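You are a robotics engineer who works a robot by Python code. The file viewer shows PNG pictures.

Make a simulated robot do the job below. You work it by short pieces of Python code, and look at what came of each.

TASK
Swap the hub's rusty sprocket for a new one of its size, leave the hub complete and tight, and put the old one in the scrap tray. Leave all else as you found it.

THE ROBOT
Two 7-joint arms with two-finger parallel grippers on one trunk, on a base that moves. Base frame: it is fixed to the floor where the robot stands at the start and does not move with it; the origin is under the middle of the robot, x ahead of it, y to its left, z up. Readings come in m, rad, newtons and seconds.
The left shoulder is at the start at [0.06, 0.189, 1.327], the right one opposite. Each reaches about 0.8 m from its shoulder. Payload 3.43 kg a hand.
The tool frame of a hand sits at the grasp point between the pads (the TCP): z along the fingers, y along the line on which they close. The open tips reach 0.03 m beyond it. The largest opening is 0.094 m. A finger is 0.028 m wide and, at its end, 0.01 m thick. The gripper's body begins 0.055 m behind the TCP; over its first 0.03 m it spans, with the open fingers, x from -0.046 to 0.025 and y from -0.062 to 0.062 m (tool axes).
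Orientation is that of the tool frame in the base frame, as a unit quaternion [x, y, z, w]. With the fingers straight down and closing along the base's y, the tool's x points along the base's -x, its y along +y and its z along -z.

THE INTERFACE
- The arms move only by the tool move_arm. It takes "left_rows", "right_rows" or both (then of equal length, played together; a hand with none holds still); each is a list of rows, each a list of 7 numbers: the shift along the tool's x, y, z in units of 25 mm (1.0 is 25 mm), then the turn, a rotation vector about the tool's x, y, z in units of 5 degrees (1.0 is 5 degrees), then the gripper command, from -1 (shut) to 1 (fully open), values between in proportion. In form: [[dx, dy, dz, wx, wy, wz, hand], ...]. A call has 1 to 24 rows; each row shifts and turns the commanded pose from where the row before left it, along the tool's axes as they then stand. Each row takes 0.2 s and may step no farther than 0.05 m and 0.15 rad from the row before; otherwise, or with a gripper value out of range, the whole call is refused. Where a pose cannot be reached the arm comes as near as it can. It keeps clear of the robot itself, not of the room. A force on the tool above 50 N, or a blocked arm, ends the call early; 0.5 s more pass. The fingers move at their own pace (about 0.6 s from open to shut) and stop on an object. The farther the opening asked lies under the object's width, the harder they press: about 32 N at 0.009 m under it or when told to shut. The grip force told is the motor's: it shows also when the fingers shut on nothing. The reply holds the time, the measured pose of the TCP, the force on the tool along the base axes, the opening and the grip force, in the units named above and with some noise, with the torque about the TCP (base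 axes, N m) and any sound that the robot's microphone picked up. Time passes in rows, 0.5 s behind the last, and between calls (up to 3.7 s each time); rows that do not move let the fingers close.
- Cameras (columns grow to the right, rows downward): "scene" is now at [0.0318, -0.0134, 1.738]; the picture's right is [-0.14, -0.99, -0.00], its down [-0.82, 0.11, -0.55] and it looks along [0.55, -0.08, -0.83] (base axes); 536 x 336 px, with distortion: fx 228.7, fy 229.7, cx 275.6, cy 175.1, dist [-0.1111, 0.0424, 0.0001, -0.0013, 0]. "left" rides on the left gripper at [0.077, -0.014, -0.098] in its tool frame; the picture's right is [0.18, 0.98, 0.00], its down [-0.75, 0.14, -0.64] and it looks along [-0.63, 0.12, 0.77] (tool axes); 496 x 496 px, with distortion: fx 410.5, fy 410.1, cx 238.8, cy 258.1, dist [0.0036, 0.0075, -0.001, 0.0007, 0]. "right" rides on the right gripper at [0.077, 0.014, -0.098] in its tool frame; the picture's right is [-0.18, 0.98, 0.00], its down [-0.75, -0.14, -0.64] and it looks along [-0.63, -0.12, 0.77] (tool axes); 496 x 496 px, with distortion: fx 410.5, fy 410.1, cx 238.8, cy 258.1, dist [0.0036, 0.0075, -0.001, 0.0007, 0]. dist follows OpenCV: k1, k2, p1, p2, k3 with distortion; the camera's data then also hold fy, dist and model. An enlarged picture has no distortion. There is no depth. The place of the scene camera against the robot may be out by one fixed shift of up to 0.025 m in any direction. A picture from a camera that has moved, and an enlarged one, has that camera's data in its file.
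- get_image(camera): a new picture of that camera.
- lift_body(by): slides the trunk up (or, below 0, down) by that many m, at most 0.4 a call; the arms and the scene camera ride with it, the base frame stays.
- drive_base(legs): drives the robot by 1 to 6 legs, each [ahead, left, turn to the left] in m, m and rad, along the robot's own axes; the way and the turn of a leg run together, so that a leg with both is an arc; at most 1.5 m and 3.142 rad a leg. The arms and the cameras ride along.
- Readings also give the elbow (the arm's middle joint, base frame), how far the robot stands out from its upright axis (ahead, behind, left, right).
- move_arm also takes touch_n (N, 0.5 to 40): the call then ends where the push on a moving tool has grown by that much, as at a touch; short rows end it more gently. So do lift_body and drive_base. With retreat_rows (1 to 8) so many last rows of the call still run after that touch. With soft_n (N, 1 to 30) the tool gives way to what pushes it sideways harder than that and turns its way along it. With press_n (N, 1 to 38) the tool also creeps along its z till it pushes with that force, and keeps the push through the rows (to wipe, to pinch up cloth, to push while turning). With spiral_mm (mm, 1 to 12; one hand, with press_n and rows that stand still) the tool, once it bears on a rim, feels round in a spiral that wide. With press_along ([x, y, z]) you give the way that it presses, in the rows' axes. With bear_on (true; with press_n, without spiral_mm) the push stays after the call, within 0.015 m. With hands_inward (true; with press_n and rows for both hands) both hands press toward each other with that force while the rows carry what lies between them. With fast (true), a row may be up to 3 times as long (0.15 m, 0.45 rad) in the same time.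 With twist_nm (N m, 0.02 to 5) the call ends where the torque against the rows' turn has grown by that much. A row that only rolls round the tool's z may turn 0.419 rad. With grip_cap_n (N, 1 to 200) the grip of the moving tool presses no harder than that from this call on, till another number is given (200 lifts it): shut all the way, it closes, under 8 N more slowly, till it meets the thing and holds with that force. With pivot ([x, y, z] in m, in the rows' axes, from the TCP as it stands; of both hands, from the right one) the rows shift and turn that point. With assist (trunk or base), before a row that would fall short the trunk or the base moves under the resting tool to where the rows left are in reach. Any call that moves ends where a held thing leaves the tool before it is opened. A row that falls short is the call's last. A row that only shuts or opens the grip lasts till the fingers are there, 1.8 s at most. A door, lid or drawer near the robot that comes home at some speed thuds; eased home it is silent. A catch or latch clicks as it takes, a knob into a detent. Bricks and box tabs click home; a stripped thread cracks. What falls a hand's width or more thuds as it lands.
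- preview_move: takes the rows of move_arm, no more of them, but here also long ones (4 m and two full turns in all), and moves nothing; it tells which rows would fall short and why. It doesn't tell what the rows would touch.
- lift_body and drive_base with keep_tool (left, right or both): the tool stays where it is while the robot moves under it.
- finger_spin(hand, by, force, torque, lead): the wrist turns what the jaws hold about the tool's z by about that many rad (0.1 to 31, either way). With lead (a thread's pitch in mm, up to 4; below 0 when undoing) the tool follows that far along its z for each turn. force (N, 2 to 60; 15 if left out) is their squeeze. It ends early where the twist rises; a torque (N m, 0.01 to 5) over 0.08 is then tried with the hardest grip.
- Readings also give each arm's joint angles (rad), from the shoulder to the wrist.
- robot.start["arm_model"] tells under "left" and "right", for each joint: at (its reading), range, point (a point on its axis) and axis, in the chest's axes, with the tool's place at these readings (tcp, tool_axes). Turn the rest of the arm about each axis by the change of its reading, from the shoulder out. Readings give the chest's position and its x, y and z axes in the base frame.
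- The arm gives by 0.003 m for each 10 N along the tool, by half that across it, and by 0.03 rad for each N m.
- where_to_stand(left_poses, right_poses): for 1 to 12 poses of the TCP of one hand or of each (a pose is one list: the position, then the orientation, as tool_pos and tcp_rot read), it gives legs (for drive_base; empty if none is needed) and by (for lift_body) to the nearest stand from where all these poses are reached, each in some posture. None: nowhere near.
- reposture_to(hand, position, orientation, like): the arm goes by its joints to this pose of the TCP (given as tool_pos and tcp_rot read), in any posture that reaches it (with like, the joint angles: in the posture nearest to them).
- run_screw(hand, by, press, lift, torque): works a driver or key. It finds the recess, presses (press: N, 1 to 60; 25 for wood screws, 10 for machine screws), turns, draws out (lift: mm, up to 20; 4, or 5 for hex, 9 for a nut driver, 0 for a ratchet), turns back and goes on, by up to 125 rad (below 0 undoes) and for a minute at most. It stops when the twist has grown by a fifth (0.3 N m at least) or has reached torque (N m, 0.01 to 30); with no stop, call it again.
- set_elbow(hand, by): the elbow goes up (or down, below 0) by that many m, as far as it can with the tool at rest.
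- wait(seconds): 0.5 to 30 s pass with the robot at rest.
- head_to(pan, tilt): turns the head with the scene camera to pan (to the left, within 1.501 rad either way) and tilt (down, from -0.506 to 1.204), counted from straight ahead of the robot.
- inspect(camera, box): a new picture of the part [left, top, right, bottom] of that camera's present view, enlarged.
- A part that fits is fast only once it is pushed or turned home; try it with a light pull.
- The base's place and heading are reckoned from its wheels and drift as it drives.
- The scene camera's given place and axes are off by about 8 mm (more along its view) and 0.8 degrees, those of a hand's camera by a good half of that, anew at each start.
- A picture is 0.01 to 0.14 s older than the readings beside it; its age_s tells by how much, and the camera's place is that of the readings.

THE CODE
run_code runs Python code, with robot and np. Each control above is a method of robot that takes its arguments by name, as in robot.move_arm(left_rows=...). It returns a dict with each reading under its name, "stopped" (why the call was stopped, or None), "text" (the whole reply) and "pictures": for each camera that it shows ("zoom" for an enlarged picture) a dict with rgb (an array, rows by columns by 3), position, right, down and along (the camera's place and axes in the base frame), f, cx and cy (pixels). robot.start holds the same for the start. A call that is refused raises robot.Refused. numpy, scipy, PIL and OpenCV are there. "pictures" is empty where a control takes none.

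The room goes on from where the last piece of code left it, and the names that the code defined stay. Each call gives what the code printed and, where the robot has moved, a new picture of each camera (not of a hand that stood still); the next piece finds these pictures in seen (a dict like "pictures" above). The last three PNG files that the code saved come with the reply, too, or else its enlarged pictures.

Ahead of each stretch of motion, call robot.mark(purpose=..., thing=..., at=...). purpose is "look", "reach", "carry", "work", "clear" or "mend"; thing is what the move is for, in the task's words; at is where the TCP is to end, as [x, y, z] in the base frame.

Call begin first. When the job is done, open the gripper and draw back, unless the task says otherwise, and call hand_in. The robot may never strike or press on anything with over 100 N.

Request:
begin()

```text
The code runs in /workdir/runs/start0.
clock: 0.0
left_tool_pos: [0.4117, 0.0349, 1.1828]
left_tcp_rot: [0.0, 1.0, 0.001, 0.0]
left_force: [-0.2, 0.4, -0.7]
left_torque: [-0.03, 0.01, -0.01]
left_gripper_width: 0.094
left_gripper_force: 0.1
left_joint angles: [-0.412, 0.463, 0.133, 1.881, 0.0, 0.663, 0.412]
left_elbow: [0.2338, 0.114, 1.5799]
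right_tool_pos: [0.3261, -0.2568, 1.1943]
right_tcp_rot: [0.0, 1.0, 0.0, -0.001]
right_force: [0.8, -0.9, -0.1]
right_torque: [0.03, -0.04, -0.01]
right_gripper_width: 0.094
right_gripper_force: 0.0
right_joint angles: [0.246, 0.079, 0.33, 2.211, 0.0, 0.522, -0.246]
right_elbow: [0.1661, -0.2159, 1.6181]
trunk travel left (down, up): [-0.899, 0.091]
robot x, y, heading: [-0.0012, -0.0, 0.003]
stands out: [0.466, 0.23, 0.274, 0.318]
chest position: [0.0019, -0.0008, 1.3271]
chest axes: [[1.0, 0.0, -0.0012], [0.0, 1.0, 0.0006], [0.0012, -0.0006, 1.0]]
head pan, tilt: [-0.136, 0.983]
at 0 s; pictures: scene, right, left
```

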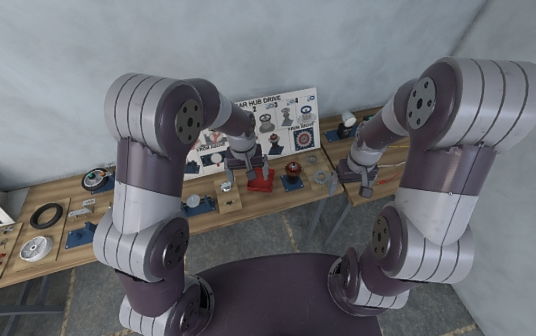

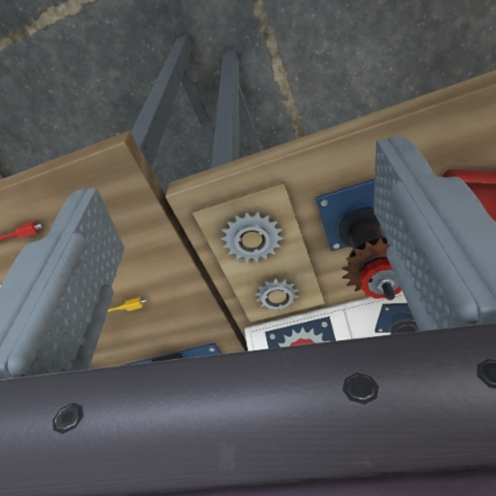

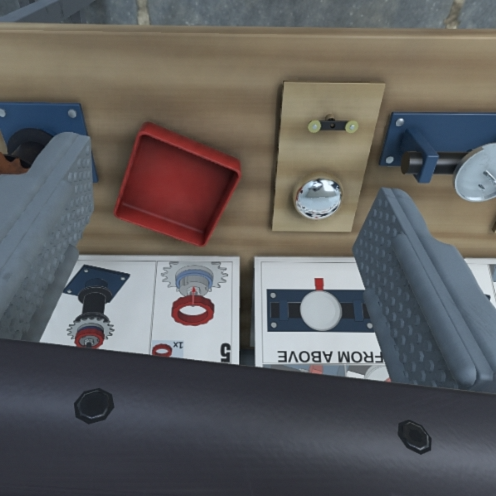

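```python
import cv2
from PIL import Image
print(robot.start.keys())
print(robot.start['arm_model'])
def save(p,name):
    Image.fromarray(np.asarray(p['rgb']).astype(np.uint8)).save(name)
r=robot.inspect(camera='scene',box=[225,80,325,165]); print(r['text']); z1=r['pictures']['zoom']; save(z1,'a.png')
r=robot.inspect(camera='scene',box=[240,140,340,210]); z2=r['pictures']['zoom']; save(z2,'b.png')
r=robot.inspect(camera='right',box=[190,160,430,360]); z3=r['pictures']['zoom']; save(z3,'c.png')
print({k:v for k,v in z3.items() if k!='rgb'}, z3['rgb'].shape)
print({k:v for k,v in robot.start['pictures']['right'].items() if k!='rgb'})
```

```text
dict_keys(['stopped', 'text', 'clock', 'left_tool_pos', 'left_tcp_rot', 'left_force', 'left_torque', 'left_gripper_width', 'left_gripper_force', 'left_joint angles', 'left_elbow', 'right_tool_pos', 'right_tcp_rot', 'right_force', 'right_torque', 'right_gripper_width', 'right_gripper_force', 'right_joint angles', 'right_elbow', 'trunk travel left (down, up)', 'robot x, y, heading', 'stands out', 'chest position', 'chest axes', 'head pan, tilt', 'pictures', 'arm_model'])
{'left': {'at': [-0.4112, 0.46321, 0.13334, 1.88059, -0.00017, 0.6641, 0.41137], 'range': [[-2.25147, 2.25147], [-0.31416, 2.70526], [-0.45379, 1.65806], [0.03491, 2.56563], [-2.86234, 2.86234], [-2.00713, 0.95993], [-3.00197, 3.00197]], 'point': [[0.0585, 0.1896, -0.0996], [0.0583, 0.1897, 0.0004], [0.1232, 0.1614, 0.1425], [0.2311, 0.1143, 0.2545], [0.3051, 0.0821, 0.2078], [0.4092, 0.0366, 0.0632], [0.4093, 0.0366, -0.0068]], 'axis': [[-0.0012, 0.0006, 1.0], [0.3998, 0.9166, -0.0001], [0.3998, 0.9166, -0.0001], [0.3998, 0.9166, -0.0001], [-0.5661, 0.247, 0.7865], [0.3999, 0.9165, 0.0001], [-0.0015, 0.0006, 1.0]], 'slides': [False, False, False, False, False, False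, False], 'tcp': [0.4095, 0.0365, -0.1418], 'tool_axes': [[-1.0, 0.0, -0.0015], [0.0, 1.0, -0.0006], [0.0015, -0.0006, -1.0]]}, 'right': {'at': [0.24696, 0.07784, 0.33074, 2.21168, 0.0, 0.52116, -0.24679], 'range': [[-2.25147, 2.25147], [-0.31416, 2.70526], [-0.45379, 1.65806], [0.03491, 2.56563], [-2.86234, 2.86234], [-2.00713, 0.95993], [-3.00197, 3.00197]], 'point': [[0.0585, -0.1881, -0.0994], [0.0583, -0.188, 0.0006], [0.0701, -0.1909, 0.1589], [0.162, -0.214, 0.2909], [0.233, -0.232, 0.2333], [0.3221, -0.2544, 0.0739], [0.3222, -0.2545, 0.0039]], 'axis': [[0.0012, -0.0006, -1.0], [0.2444, 0.9697, -0.0003], [0.2444, 0.9697, -0.0003], [0.2444, 0.9697, -0.0003], [0.4841, -0.1223, -0.8664], [0.2444, 0.9697, -0.0003], [0.0016, -0.0007, -1.0]], 'slides': [False, False, False, False, False, False, False], 'tcp': [0.3224, -0.2546, -0.1311], 'tool_axes': [[-1.0, 0.0, -0.0016], [0.0, 1.0, -0.0007], [0.0016, -0.0007, -1.0]]}}
3.82 times; it has an f, cx and cy of its own
{'position': array([ 0.2499, -0.2426,  1.2913]), 'right': array([ 1.848e-01,  9.828e-01, -4.000e-04]), 'down': array([ 0.7543, -0.1416,  0.6411]), 'along': array([ 0.63  , -0.1188, -0.7675]), 'f': 849.6, 'cx': 101.1, 'cy': 243.8, 'age_s': 0.037} (496, 496, 3)
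{'position': array([ 0.2499, -0.2426,  1.2913]), 'right': array([ 1.848e-01,  9.828e-01, -4.000e-04]), 'down': array([ 0.7543, -0.1416,  0.6411]), 'along': array([ 0.63  , -0.1188, -0.7675]), 'f': 410.5, 'cx': 238.8, 'cy': 258.1, 'fy': 410.1, 'dist': array([ 0.0036,  0.0075, -0.001 ,  0.0007,  0.    ]), 'model': 'radial', 'age_s': 0.037}
at 0 s; pictures: a.png, b.png, c.png
```

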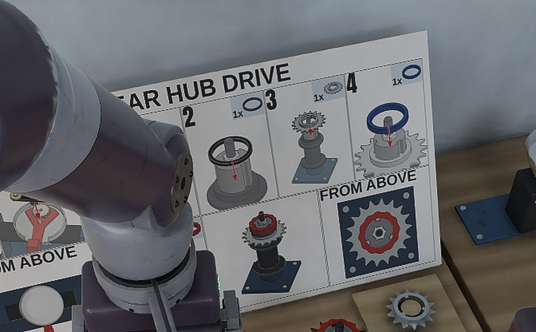

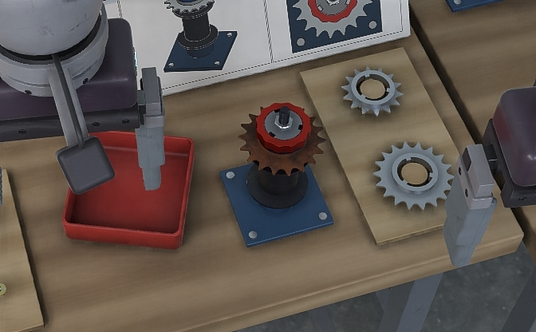

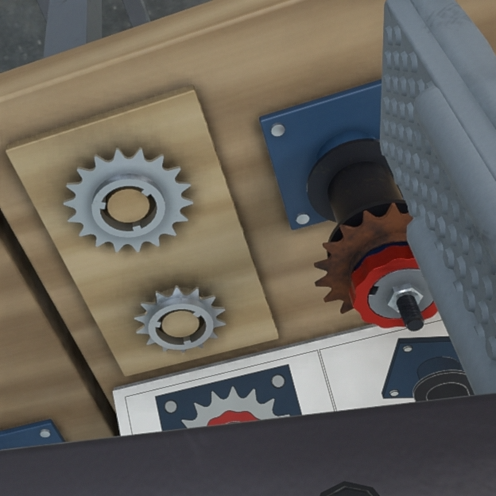

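```python
def zoom(cam,box,name=None,scale=2):
    r=robot.inspect(camera=cam,box=[int(b) for b in box]); z=r['pictures']['zoom']
    if name:
        im=Image.fromarray(np.asarray(z['rgb']).astype(np.uint8))
        im=im.resize((int(im.width*scale),int(im.height*scale)),Image.LANCZOS); im.save(name)
    return z
z1=zoom('scene',[255,90,315,130],'a.png')
z2=zoom('scene',[260,120,320,160],'b.png')
z3=zoom('scene',[274,152,334,194],'c.png')
```

```text
at 0 s; pictures: a.png, b.png, c.png
```

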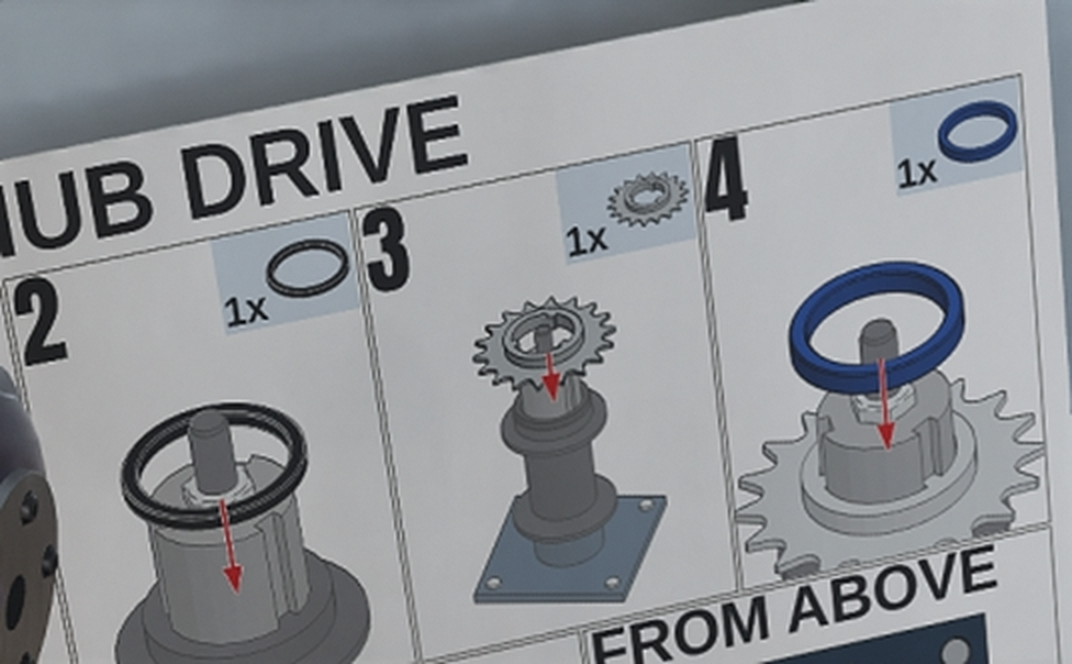

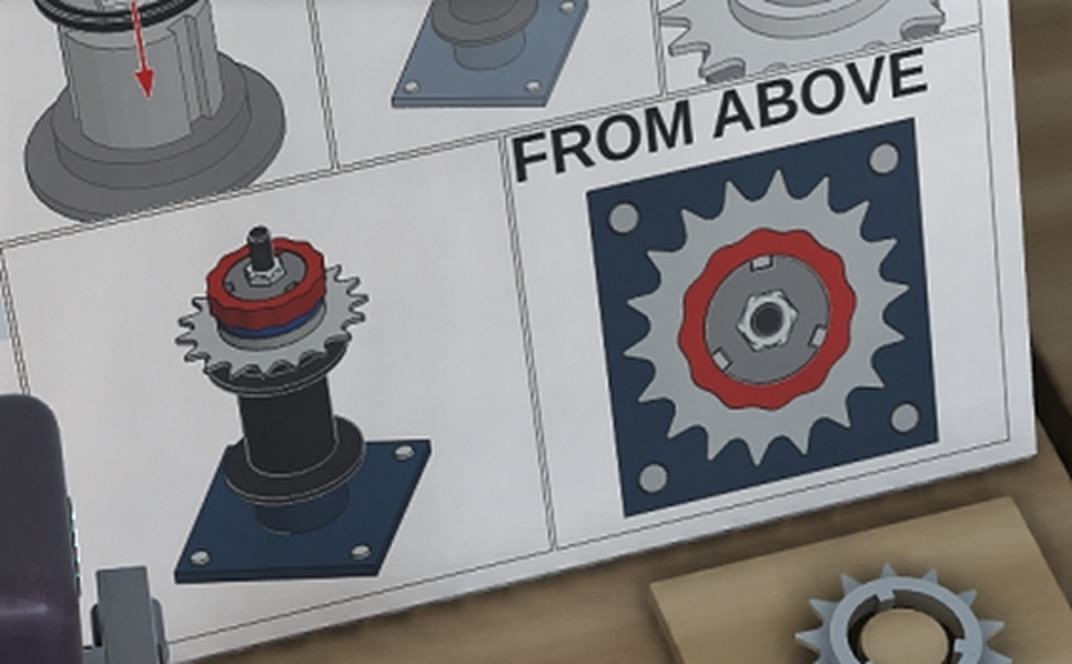

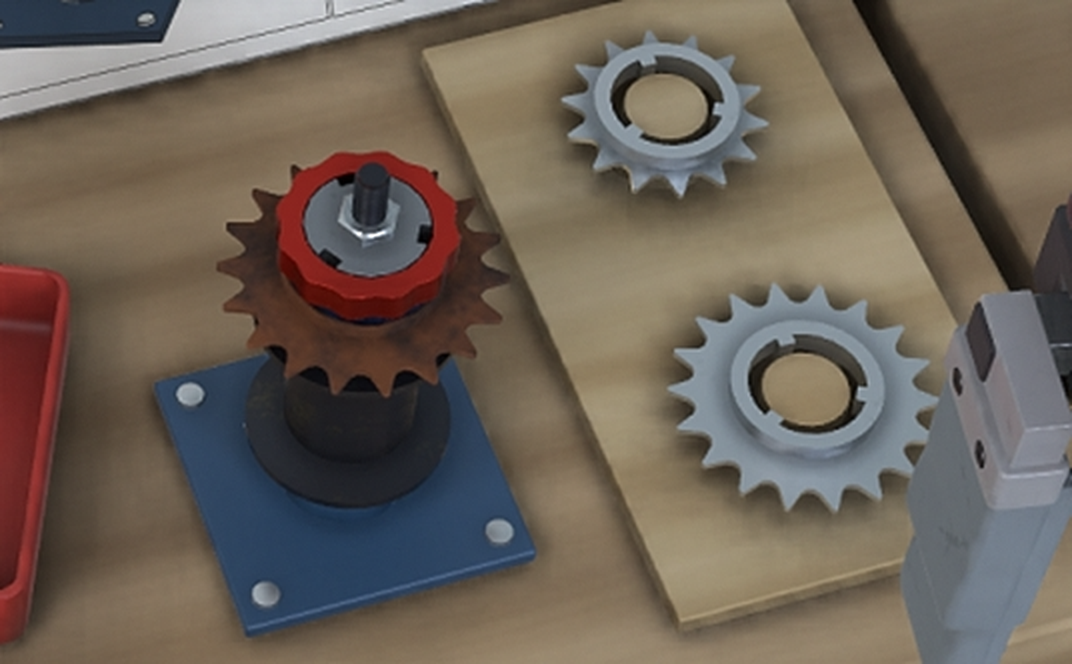

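```python
z4=zoom('left',[50,240,250,380],'a.png')
z5=zoom('right',[210,200,330,320],'b.png')
z6=zoom('right',[310,190,430,310],'c.png')
```

```text
at 0 s; pictures: a.png, b.png, c.png
```

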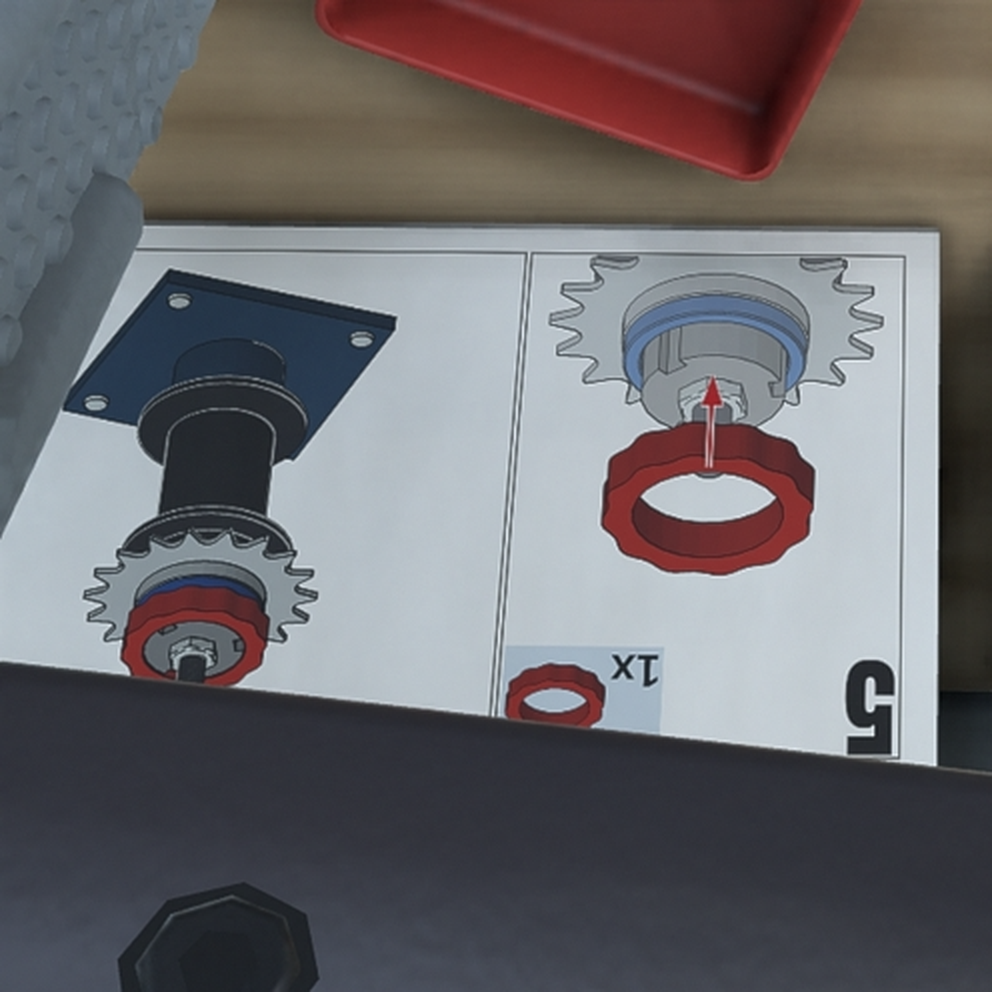

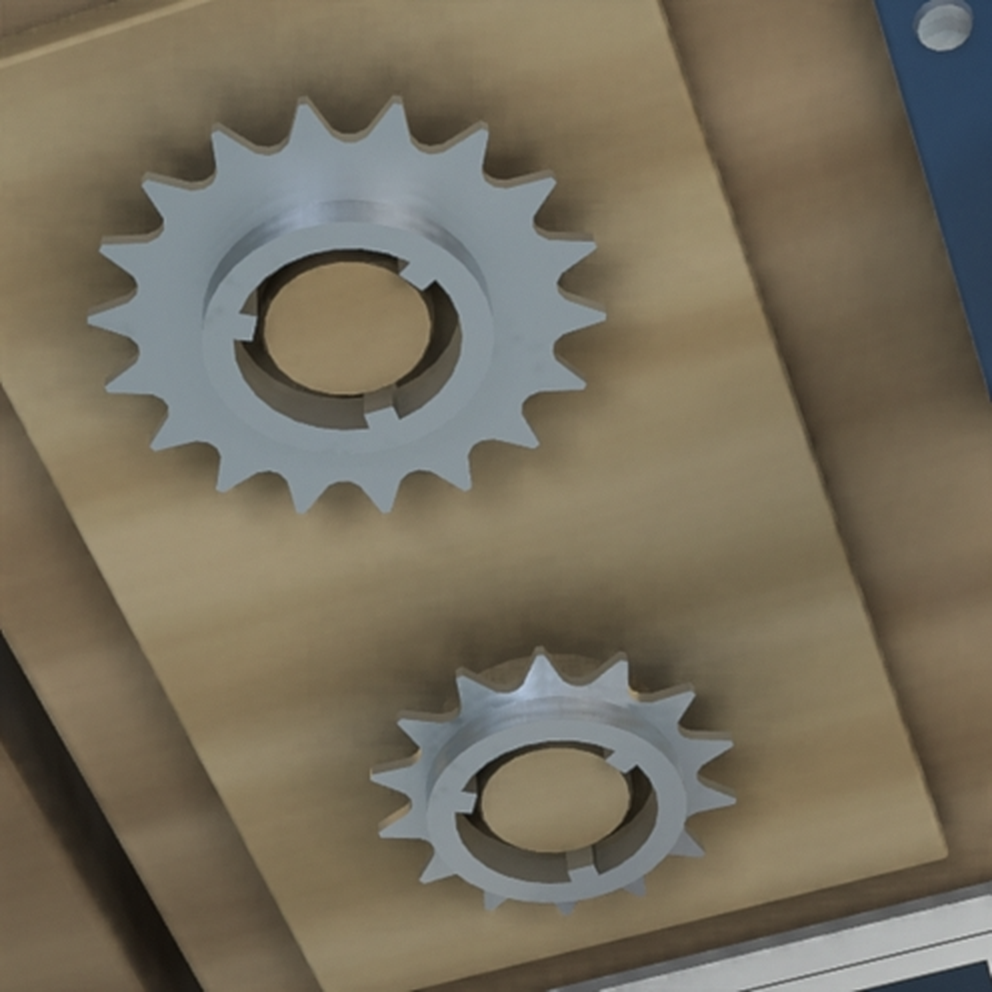

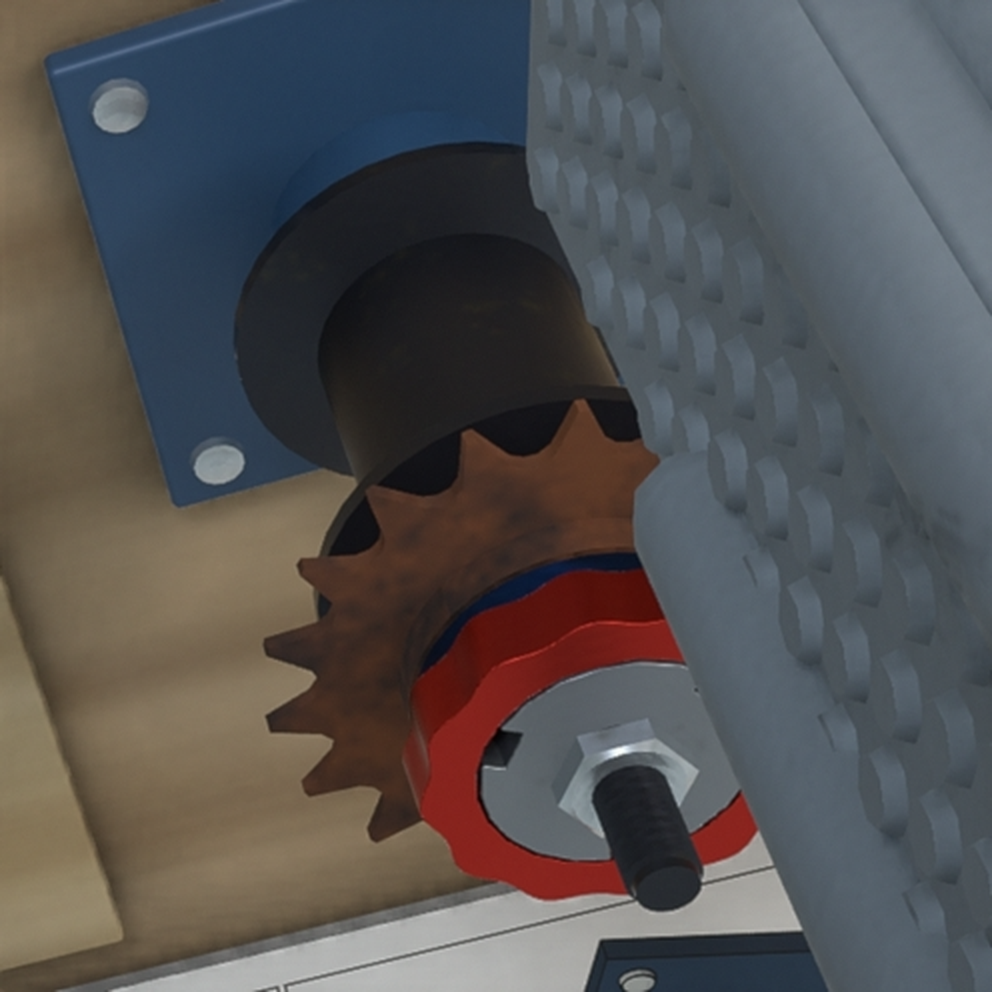

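```python
def ray(p,u,v,s=1):
    if s!=1:
        u=(u+0.5)/s-0.5; v=(v+0.5)/s-0.5
    if 'dist' in p and p['dist'] is not None:
        K=np.array([[p['f'],0,p['cx']],[0,p.get('fy',p['f']),p['cy']],[0,0,1.]])
        x,y=cv2.undistortPoints(np.array([[[u,v]]],float),K,np.array(p['dist'],float))[0,0]
    else:
        x=(u-p['cx'])/p['f']; y=(v-p['cy'])/p['f']
    d=np.array(p['along'])+x*np.array(p['right'])+y*np.array(p['down'])
    return np.array(p['position'],float), d/np.linalg.norm(d)
def tri(rays):
    A=np.zeros((3,3));b=np.zeros(3)
    for o,d in rays:
        M=np.eye(3)-np.outer(d,d);A+=M;b+=M@o
    X=np.linalg.solve(A,b)
    return X,[float(np.linalg.norm(np.cross(X-o,d))) for o,d in rays]
def onz(p,u,v,z,s=1):
    o,d=ray(p,u,v,s); return o+d*(z-o[2])/d[2]
def proj(p,X,s=1):
    X=np.atleast_2d(X)-np.array(p['position'])
    x=X@np.array(p['right']);y=X@np.array(p['down']);z=X@np.array(p['along'])
    x=x/z;y=y/z
    if 'dist' in p and p['dist'] is not None:
        k1,k2,p1,p2,k3=p['dist'];r2=x*x+y*y;k=1+k1*r2+k2*r2*r2+k3*r2**3
        x,y=x*k+2*p1*x*y+p2*(r2+2*x*x),y*k+p1*(r2+2*y*y)+2*p2*x*y
    uv=np.stack([p['f']*x+p['cx'],p.get('fy',p['f'])*y+p['cy']],-1)
    return (uv+0.5)*s-0.5
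np.set_printoptions(precision=4,suppress=True)
S0,R0a,R0b=z3,z5,z6
print('screwFR',tri([ray(z3,499,531,2),ray(z6,119,110,2)]))
print('axle',tri([ray(z3,372,177,2),ray(z6,668,887,2)]))
print('peg big',tri([ray(z3,805,389,2),ray(z5,347,329,2)]))
print('peg small',tri([ray(z3,666,106,2),ray(z5,556,800,2)]))
L0=zoom('left',[0,80,120,200],'a.png')
L1=zoom('left',[100,100,260,260],'b.png')
S1=zoom('scene',[235,150,345,215],'c.png')
print({k:v for k,v in z3.items() if k!='rgb'})
```

```text
screwFR (array([ 0.5179, -0.1941,  0.8922]), [0.0020952521369282428, 0.002095252136928347])
axle (array([ 0.5479, -0.1549,  1.021 ]), [0.0025219228120732084, 0.0025219228120731242])
peg big (array([ 0.542 , -0.2827,  0.9083]), [0.0021412577113804052, 0.002141257711380491])
peg small (array([ 0.6442, -0.2664,  0.9066]), [0.0030107951112173822, 0.0030107951112173545])
{'position': array([ 0.0318, -0.0134,  1.738 ]), 'right': array([-0.1364, -0.9907, -0.0004]), 'down': array([-0.8245,  0.1138, -0.5543]), 'along': array([ 0.5492, -0.0753, -0.8323]), 'f': 1799.3, 'cx': 42.3, 'cy': 182.2, 'age_s': 0.017}
at 0 s; pictures: a.png, b.png, c.png
```

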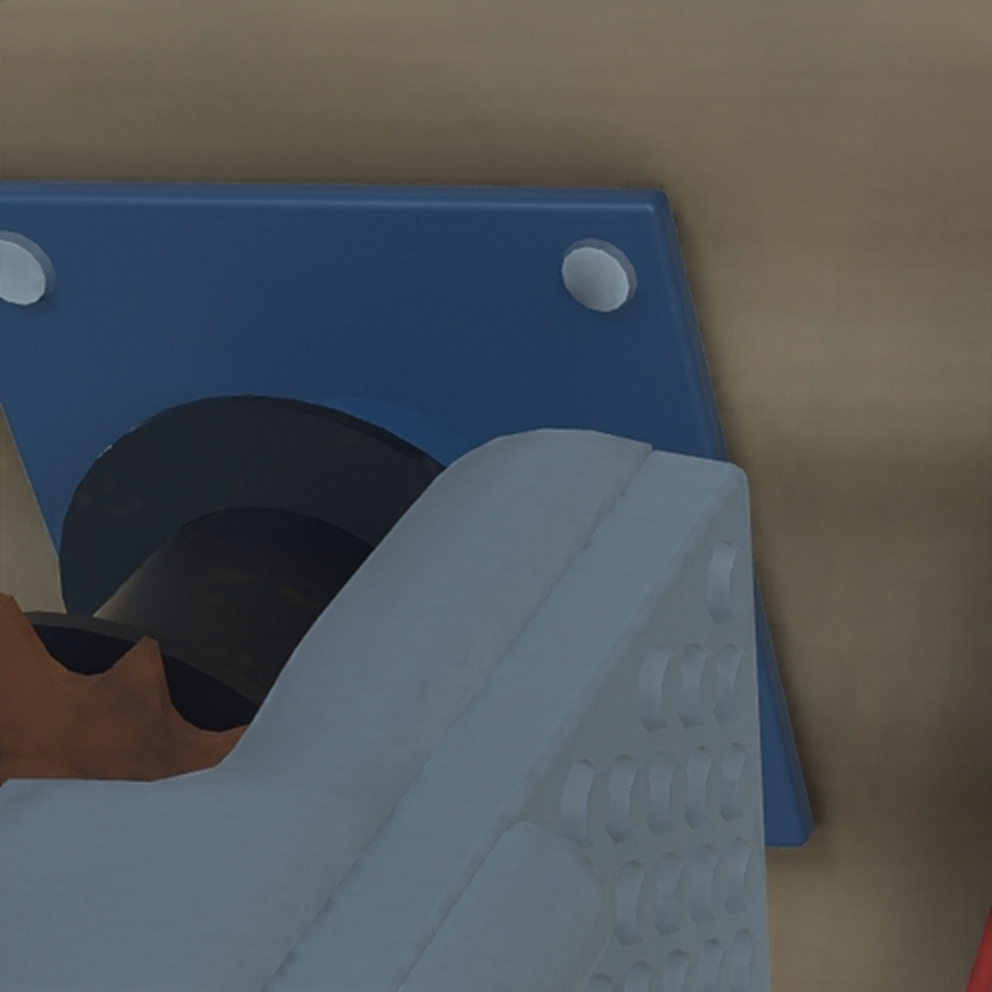

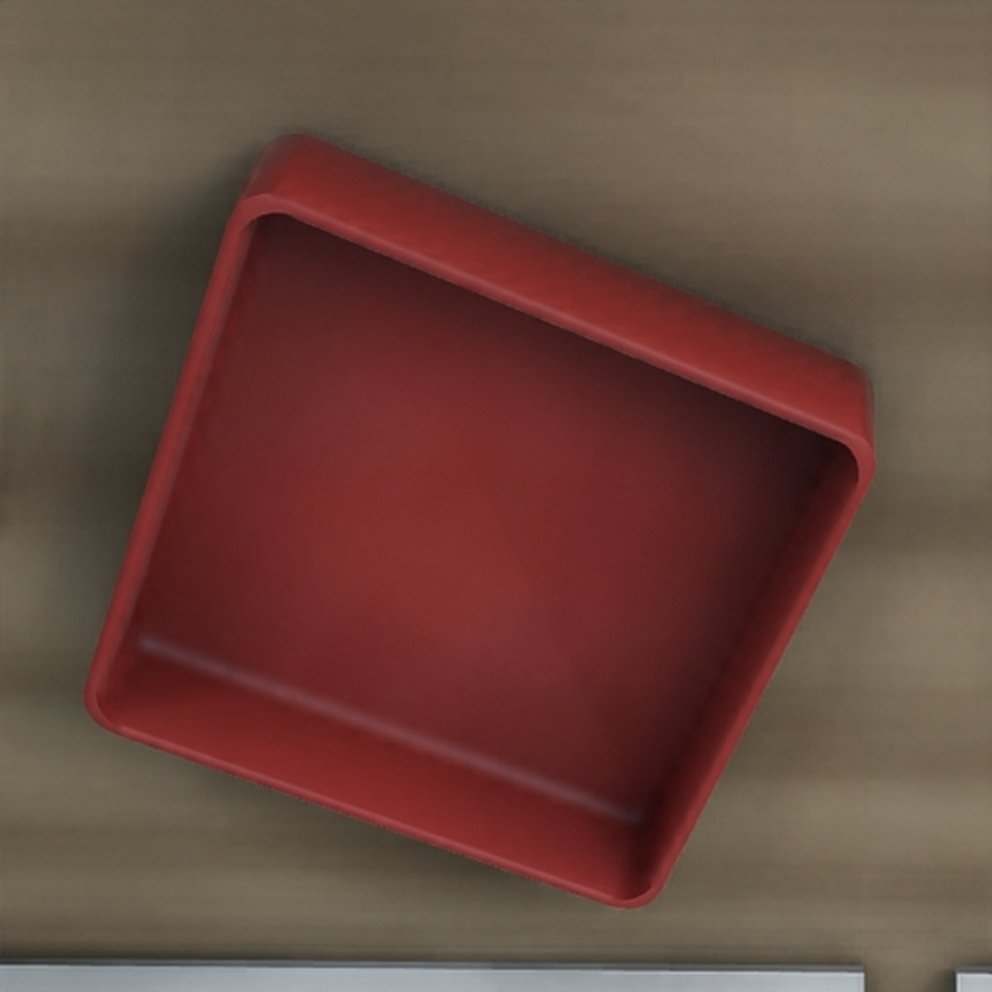

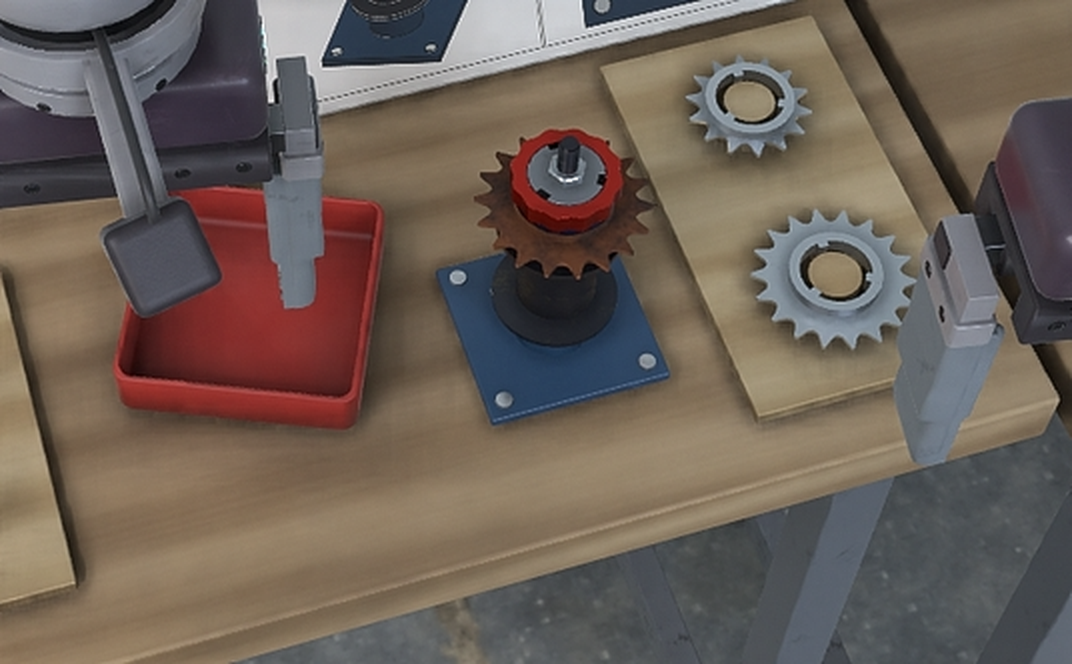

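```python
print('screwFR all',tri([ray(S0,499,531,2),ray(R0b,119,110,2),ray(L0,14,271,2)]))
print('screwFR LR',tri([ray(R0b,119,110,2),ray(L0,14,271,2)]))
print('screwFL',tri([ray(S0,265,593,2),ray(L0,596,279,2)]))
for nm,a,b in [('tray FR',(354,399),(252,203)),('tray FL',(118,372),(868,450)),('tray BR',(380,204),(92,718))]:
    print(nm,tri([ray(S1,*a,2),ray(L1,*b,2)]))
zt=0.892
for nm,uv in [('BL',(189,393)),('FL',(265,593)),('FR',(499,531))]: print(nm,onz(S0,*uv,zt,2))
for nm,uv in [('FR',(119,110)),('BR',(218,465))]: print(nm,onz(R0b,*uv,zt,2))
# new sprocket tips
tips=[(303,102),(397,101),(485,128),(553,177),(595,246),(605,317),(584,387),(537,446),(468,489),(386,512),(301,512),(220,490),(153,448),(106,389),(89,320),(101,249),(145,181),(215,129)]
P=np.array([onz(R0a,*t,0.904,2) for t in tips]);c=P.mean(0);print(c,np.linalg.norm(P-c,axis=1))
for uv in [(203,335),(494,335),(233,340),(461,340)]: print(onz(R0a,*uv,0.910,2))
print('rusty',[onz(S0,*uv,0.985,2) for uv in [(217,266),(511,277)]])
print('ring',[onz(S0,*uv,1.003,2) for uv in [(277,222),(461,222),(303,224),(433,224)]])
print('board',[onz(S1,*uv,0.892,2) for uv in [(601,68),(812,17),(758,416)]])
print('table edge',[onz(S1,*uv,0.884,2) for uv in [(1058,398),(300,606)]])
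print('sign bottom',[onz(S1,*uv,0.884,2) for uv in [(330,112),(820,3)]])
a=zoom('scene',[170,70,400,230],'a.png')
b=zoom('scene',[0,140,200,300],'b.png')
c=zoom('scene',[278,156,308,180],'c.png')
```

```text
screwFR all (array([ 0.5351, -0.1935,  0.8631]), [0.007433912772860385, 0.003281779792396897, 0.0044321822412695736])
screwFR LR (array([ 0.5353, -0.1899,  0.8612]), [0.0006809225128475171, 0.0006809225128473134])
screwFL (array([ 0.5448, -0.1351,  0.8209]), [0.005045198547338189, 0.00504519854733816])
tray FR (array([ 0.5555, -0.0616,  0.8176]), [0.007540064859906484, 0.007540064859906528])
tray FL (array([0.4389, 0.0349, 1.0768]), [0.007361111125399533, 0.007361111125399592])
tray BR (array([ 0.7145, -0.0994,  0.7608]), [0.0006691922866764574, 0.0006691922866764684])
BL [ 0.5767 -0.1176  0.892 ]
FL [ 0.5098 -0.1281  0.892 ]
FR [ 0.5204 -0.1948  0.892 ]
FR [ 0.5156 -0.1938  0.892 ]
BR [ 0.5811 -0.1825  0.892 ]
[ 0.5408 -0.2818  0.904 ] [0.0374 0.0374 0.0373 0.0372 0.0369 0.037  0.037  0.0371 0.0371 0.0371
 0.0371 0.037  0.0371 0.0371 0.0369 0.0369 0.037  0.0374]
[ 0.5356 -0.3017  0.91  ]
[ 0.5432 -0.2612  0.91  ]
[ 0.5372 -0.2977  0.91  ]
[ 0.5432 -0.2659  0.91  ]
rusty [array([ 0.5542, -0.1191,  0.985 ]), array([ 0.5405, -0.193 ,  0.985 ])]
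ring [array([ 0.5531, -0.1337,  1.003 ]), array([ 0.5467, -0.1797,  1.003 ]), array([ 0.5515, -0.1401,  1.003 ]), array([ 0.5471, -0.1726,  1.003 ])]
board [array([ 0.688, -0.206,  0.892]), array([ 0.7055, -0.3161,  0.892 ]), array([ 0.4863, -0.2377,  0.892 ])]
table edge [array([ 0.4813, -0.3747,  0.884 ]), array([ 0.427 , -0.0277,  0.884 ])]
sign bottom [array([ 0.6854, -0.0718,  0.884 ]), array([ 0.7202, -0.3252,  0.884 ])]
at 0 s; pictures: a.png, b.png, c.png
```

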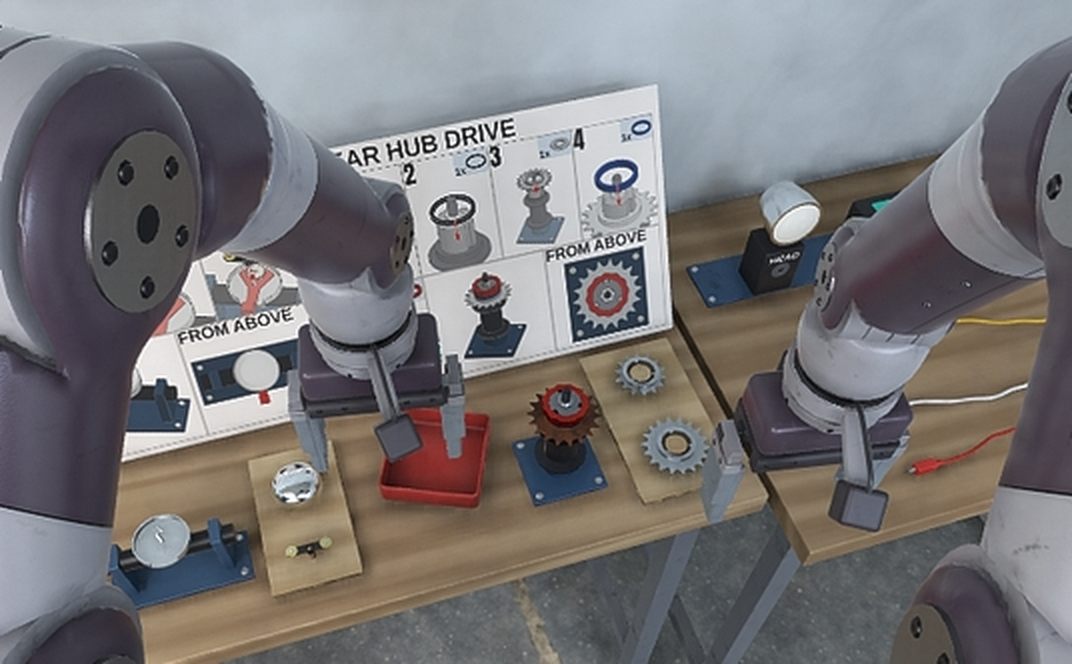

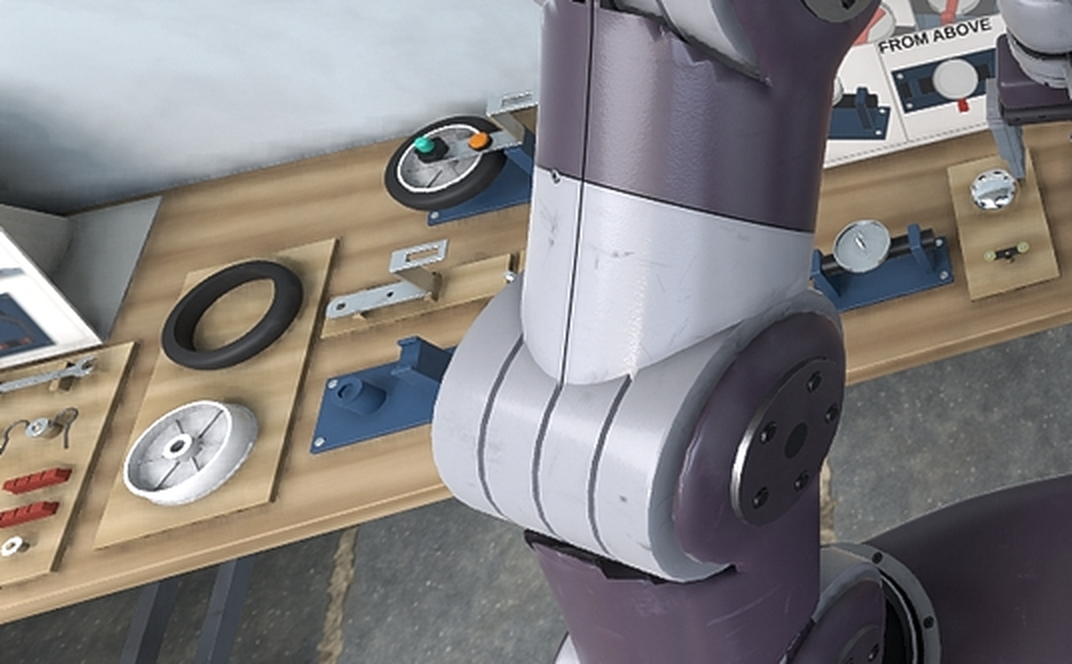

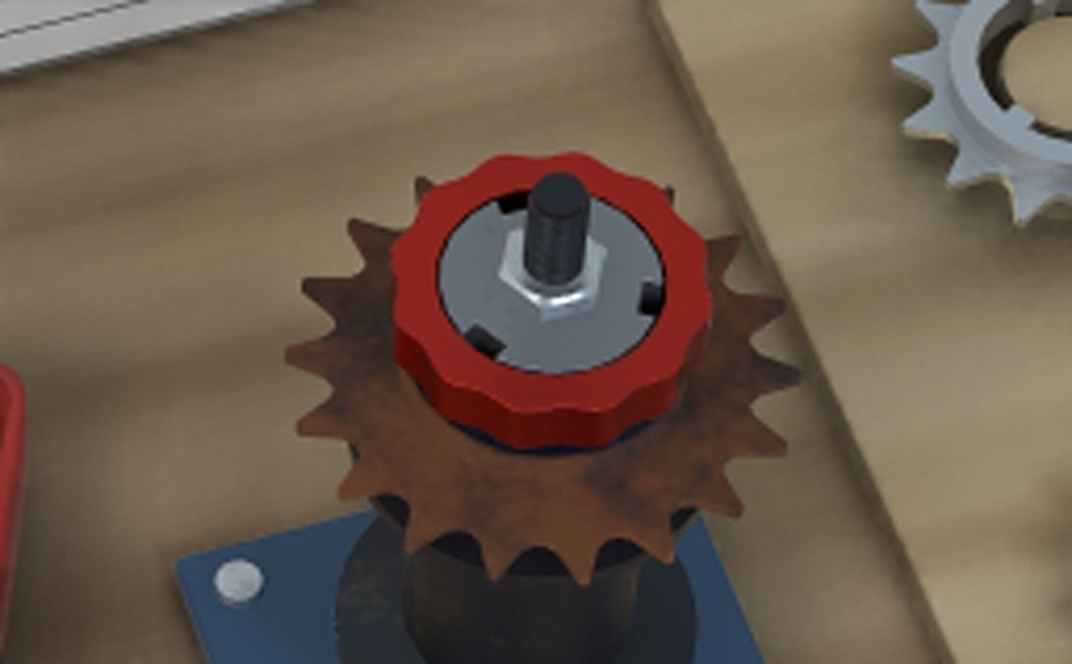

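```python
FLa=zoom('left',[30,115,130,215]); FLb=zoom('left',[335,170,435,270])
FRa=zoom('right',[45,170,145,270]); FRb=zoom('right',[350,120,450,220])
def side(ps,name,s=2):
    im=Image.fromarray(np.hstack([np.asarray(p['rgb']).astype(np.uint8) for p in ps]))
    im.resize((im.width*s,im.height*s),Image.LANCZOS).save(name)
side([FLa,FLb],'a.png'); side([FRa,FRb],'b.png')
q=[0,1,0,0]
print(robot.where_to_stand(left_poses=[[0.565,-0.15,0.995]+q,[0.565,-0.15,1.06]+q],right_poses=[[0.565,-0.15,0.98]+q,[0.565,-0.15,1.06]+q,[0.56,-0.28,0.89]+q,[0.57,0.0,0.89]+q]))
```

```text
{'stopped': None, 'text': 'legs: [[0.3, 0.0, 0.0]]\nby: -0.2', 'legs': [[0.3, 0.0, 0.0]], 'by': -0.2, 'pictures': {}}
at 0 s; pictures: scene, a.png, b.png
```

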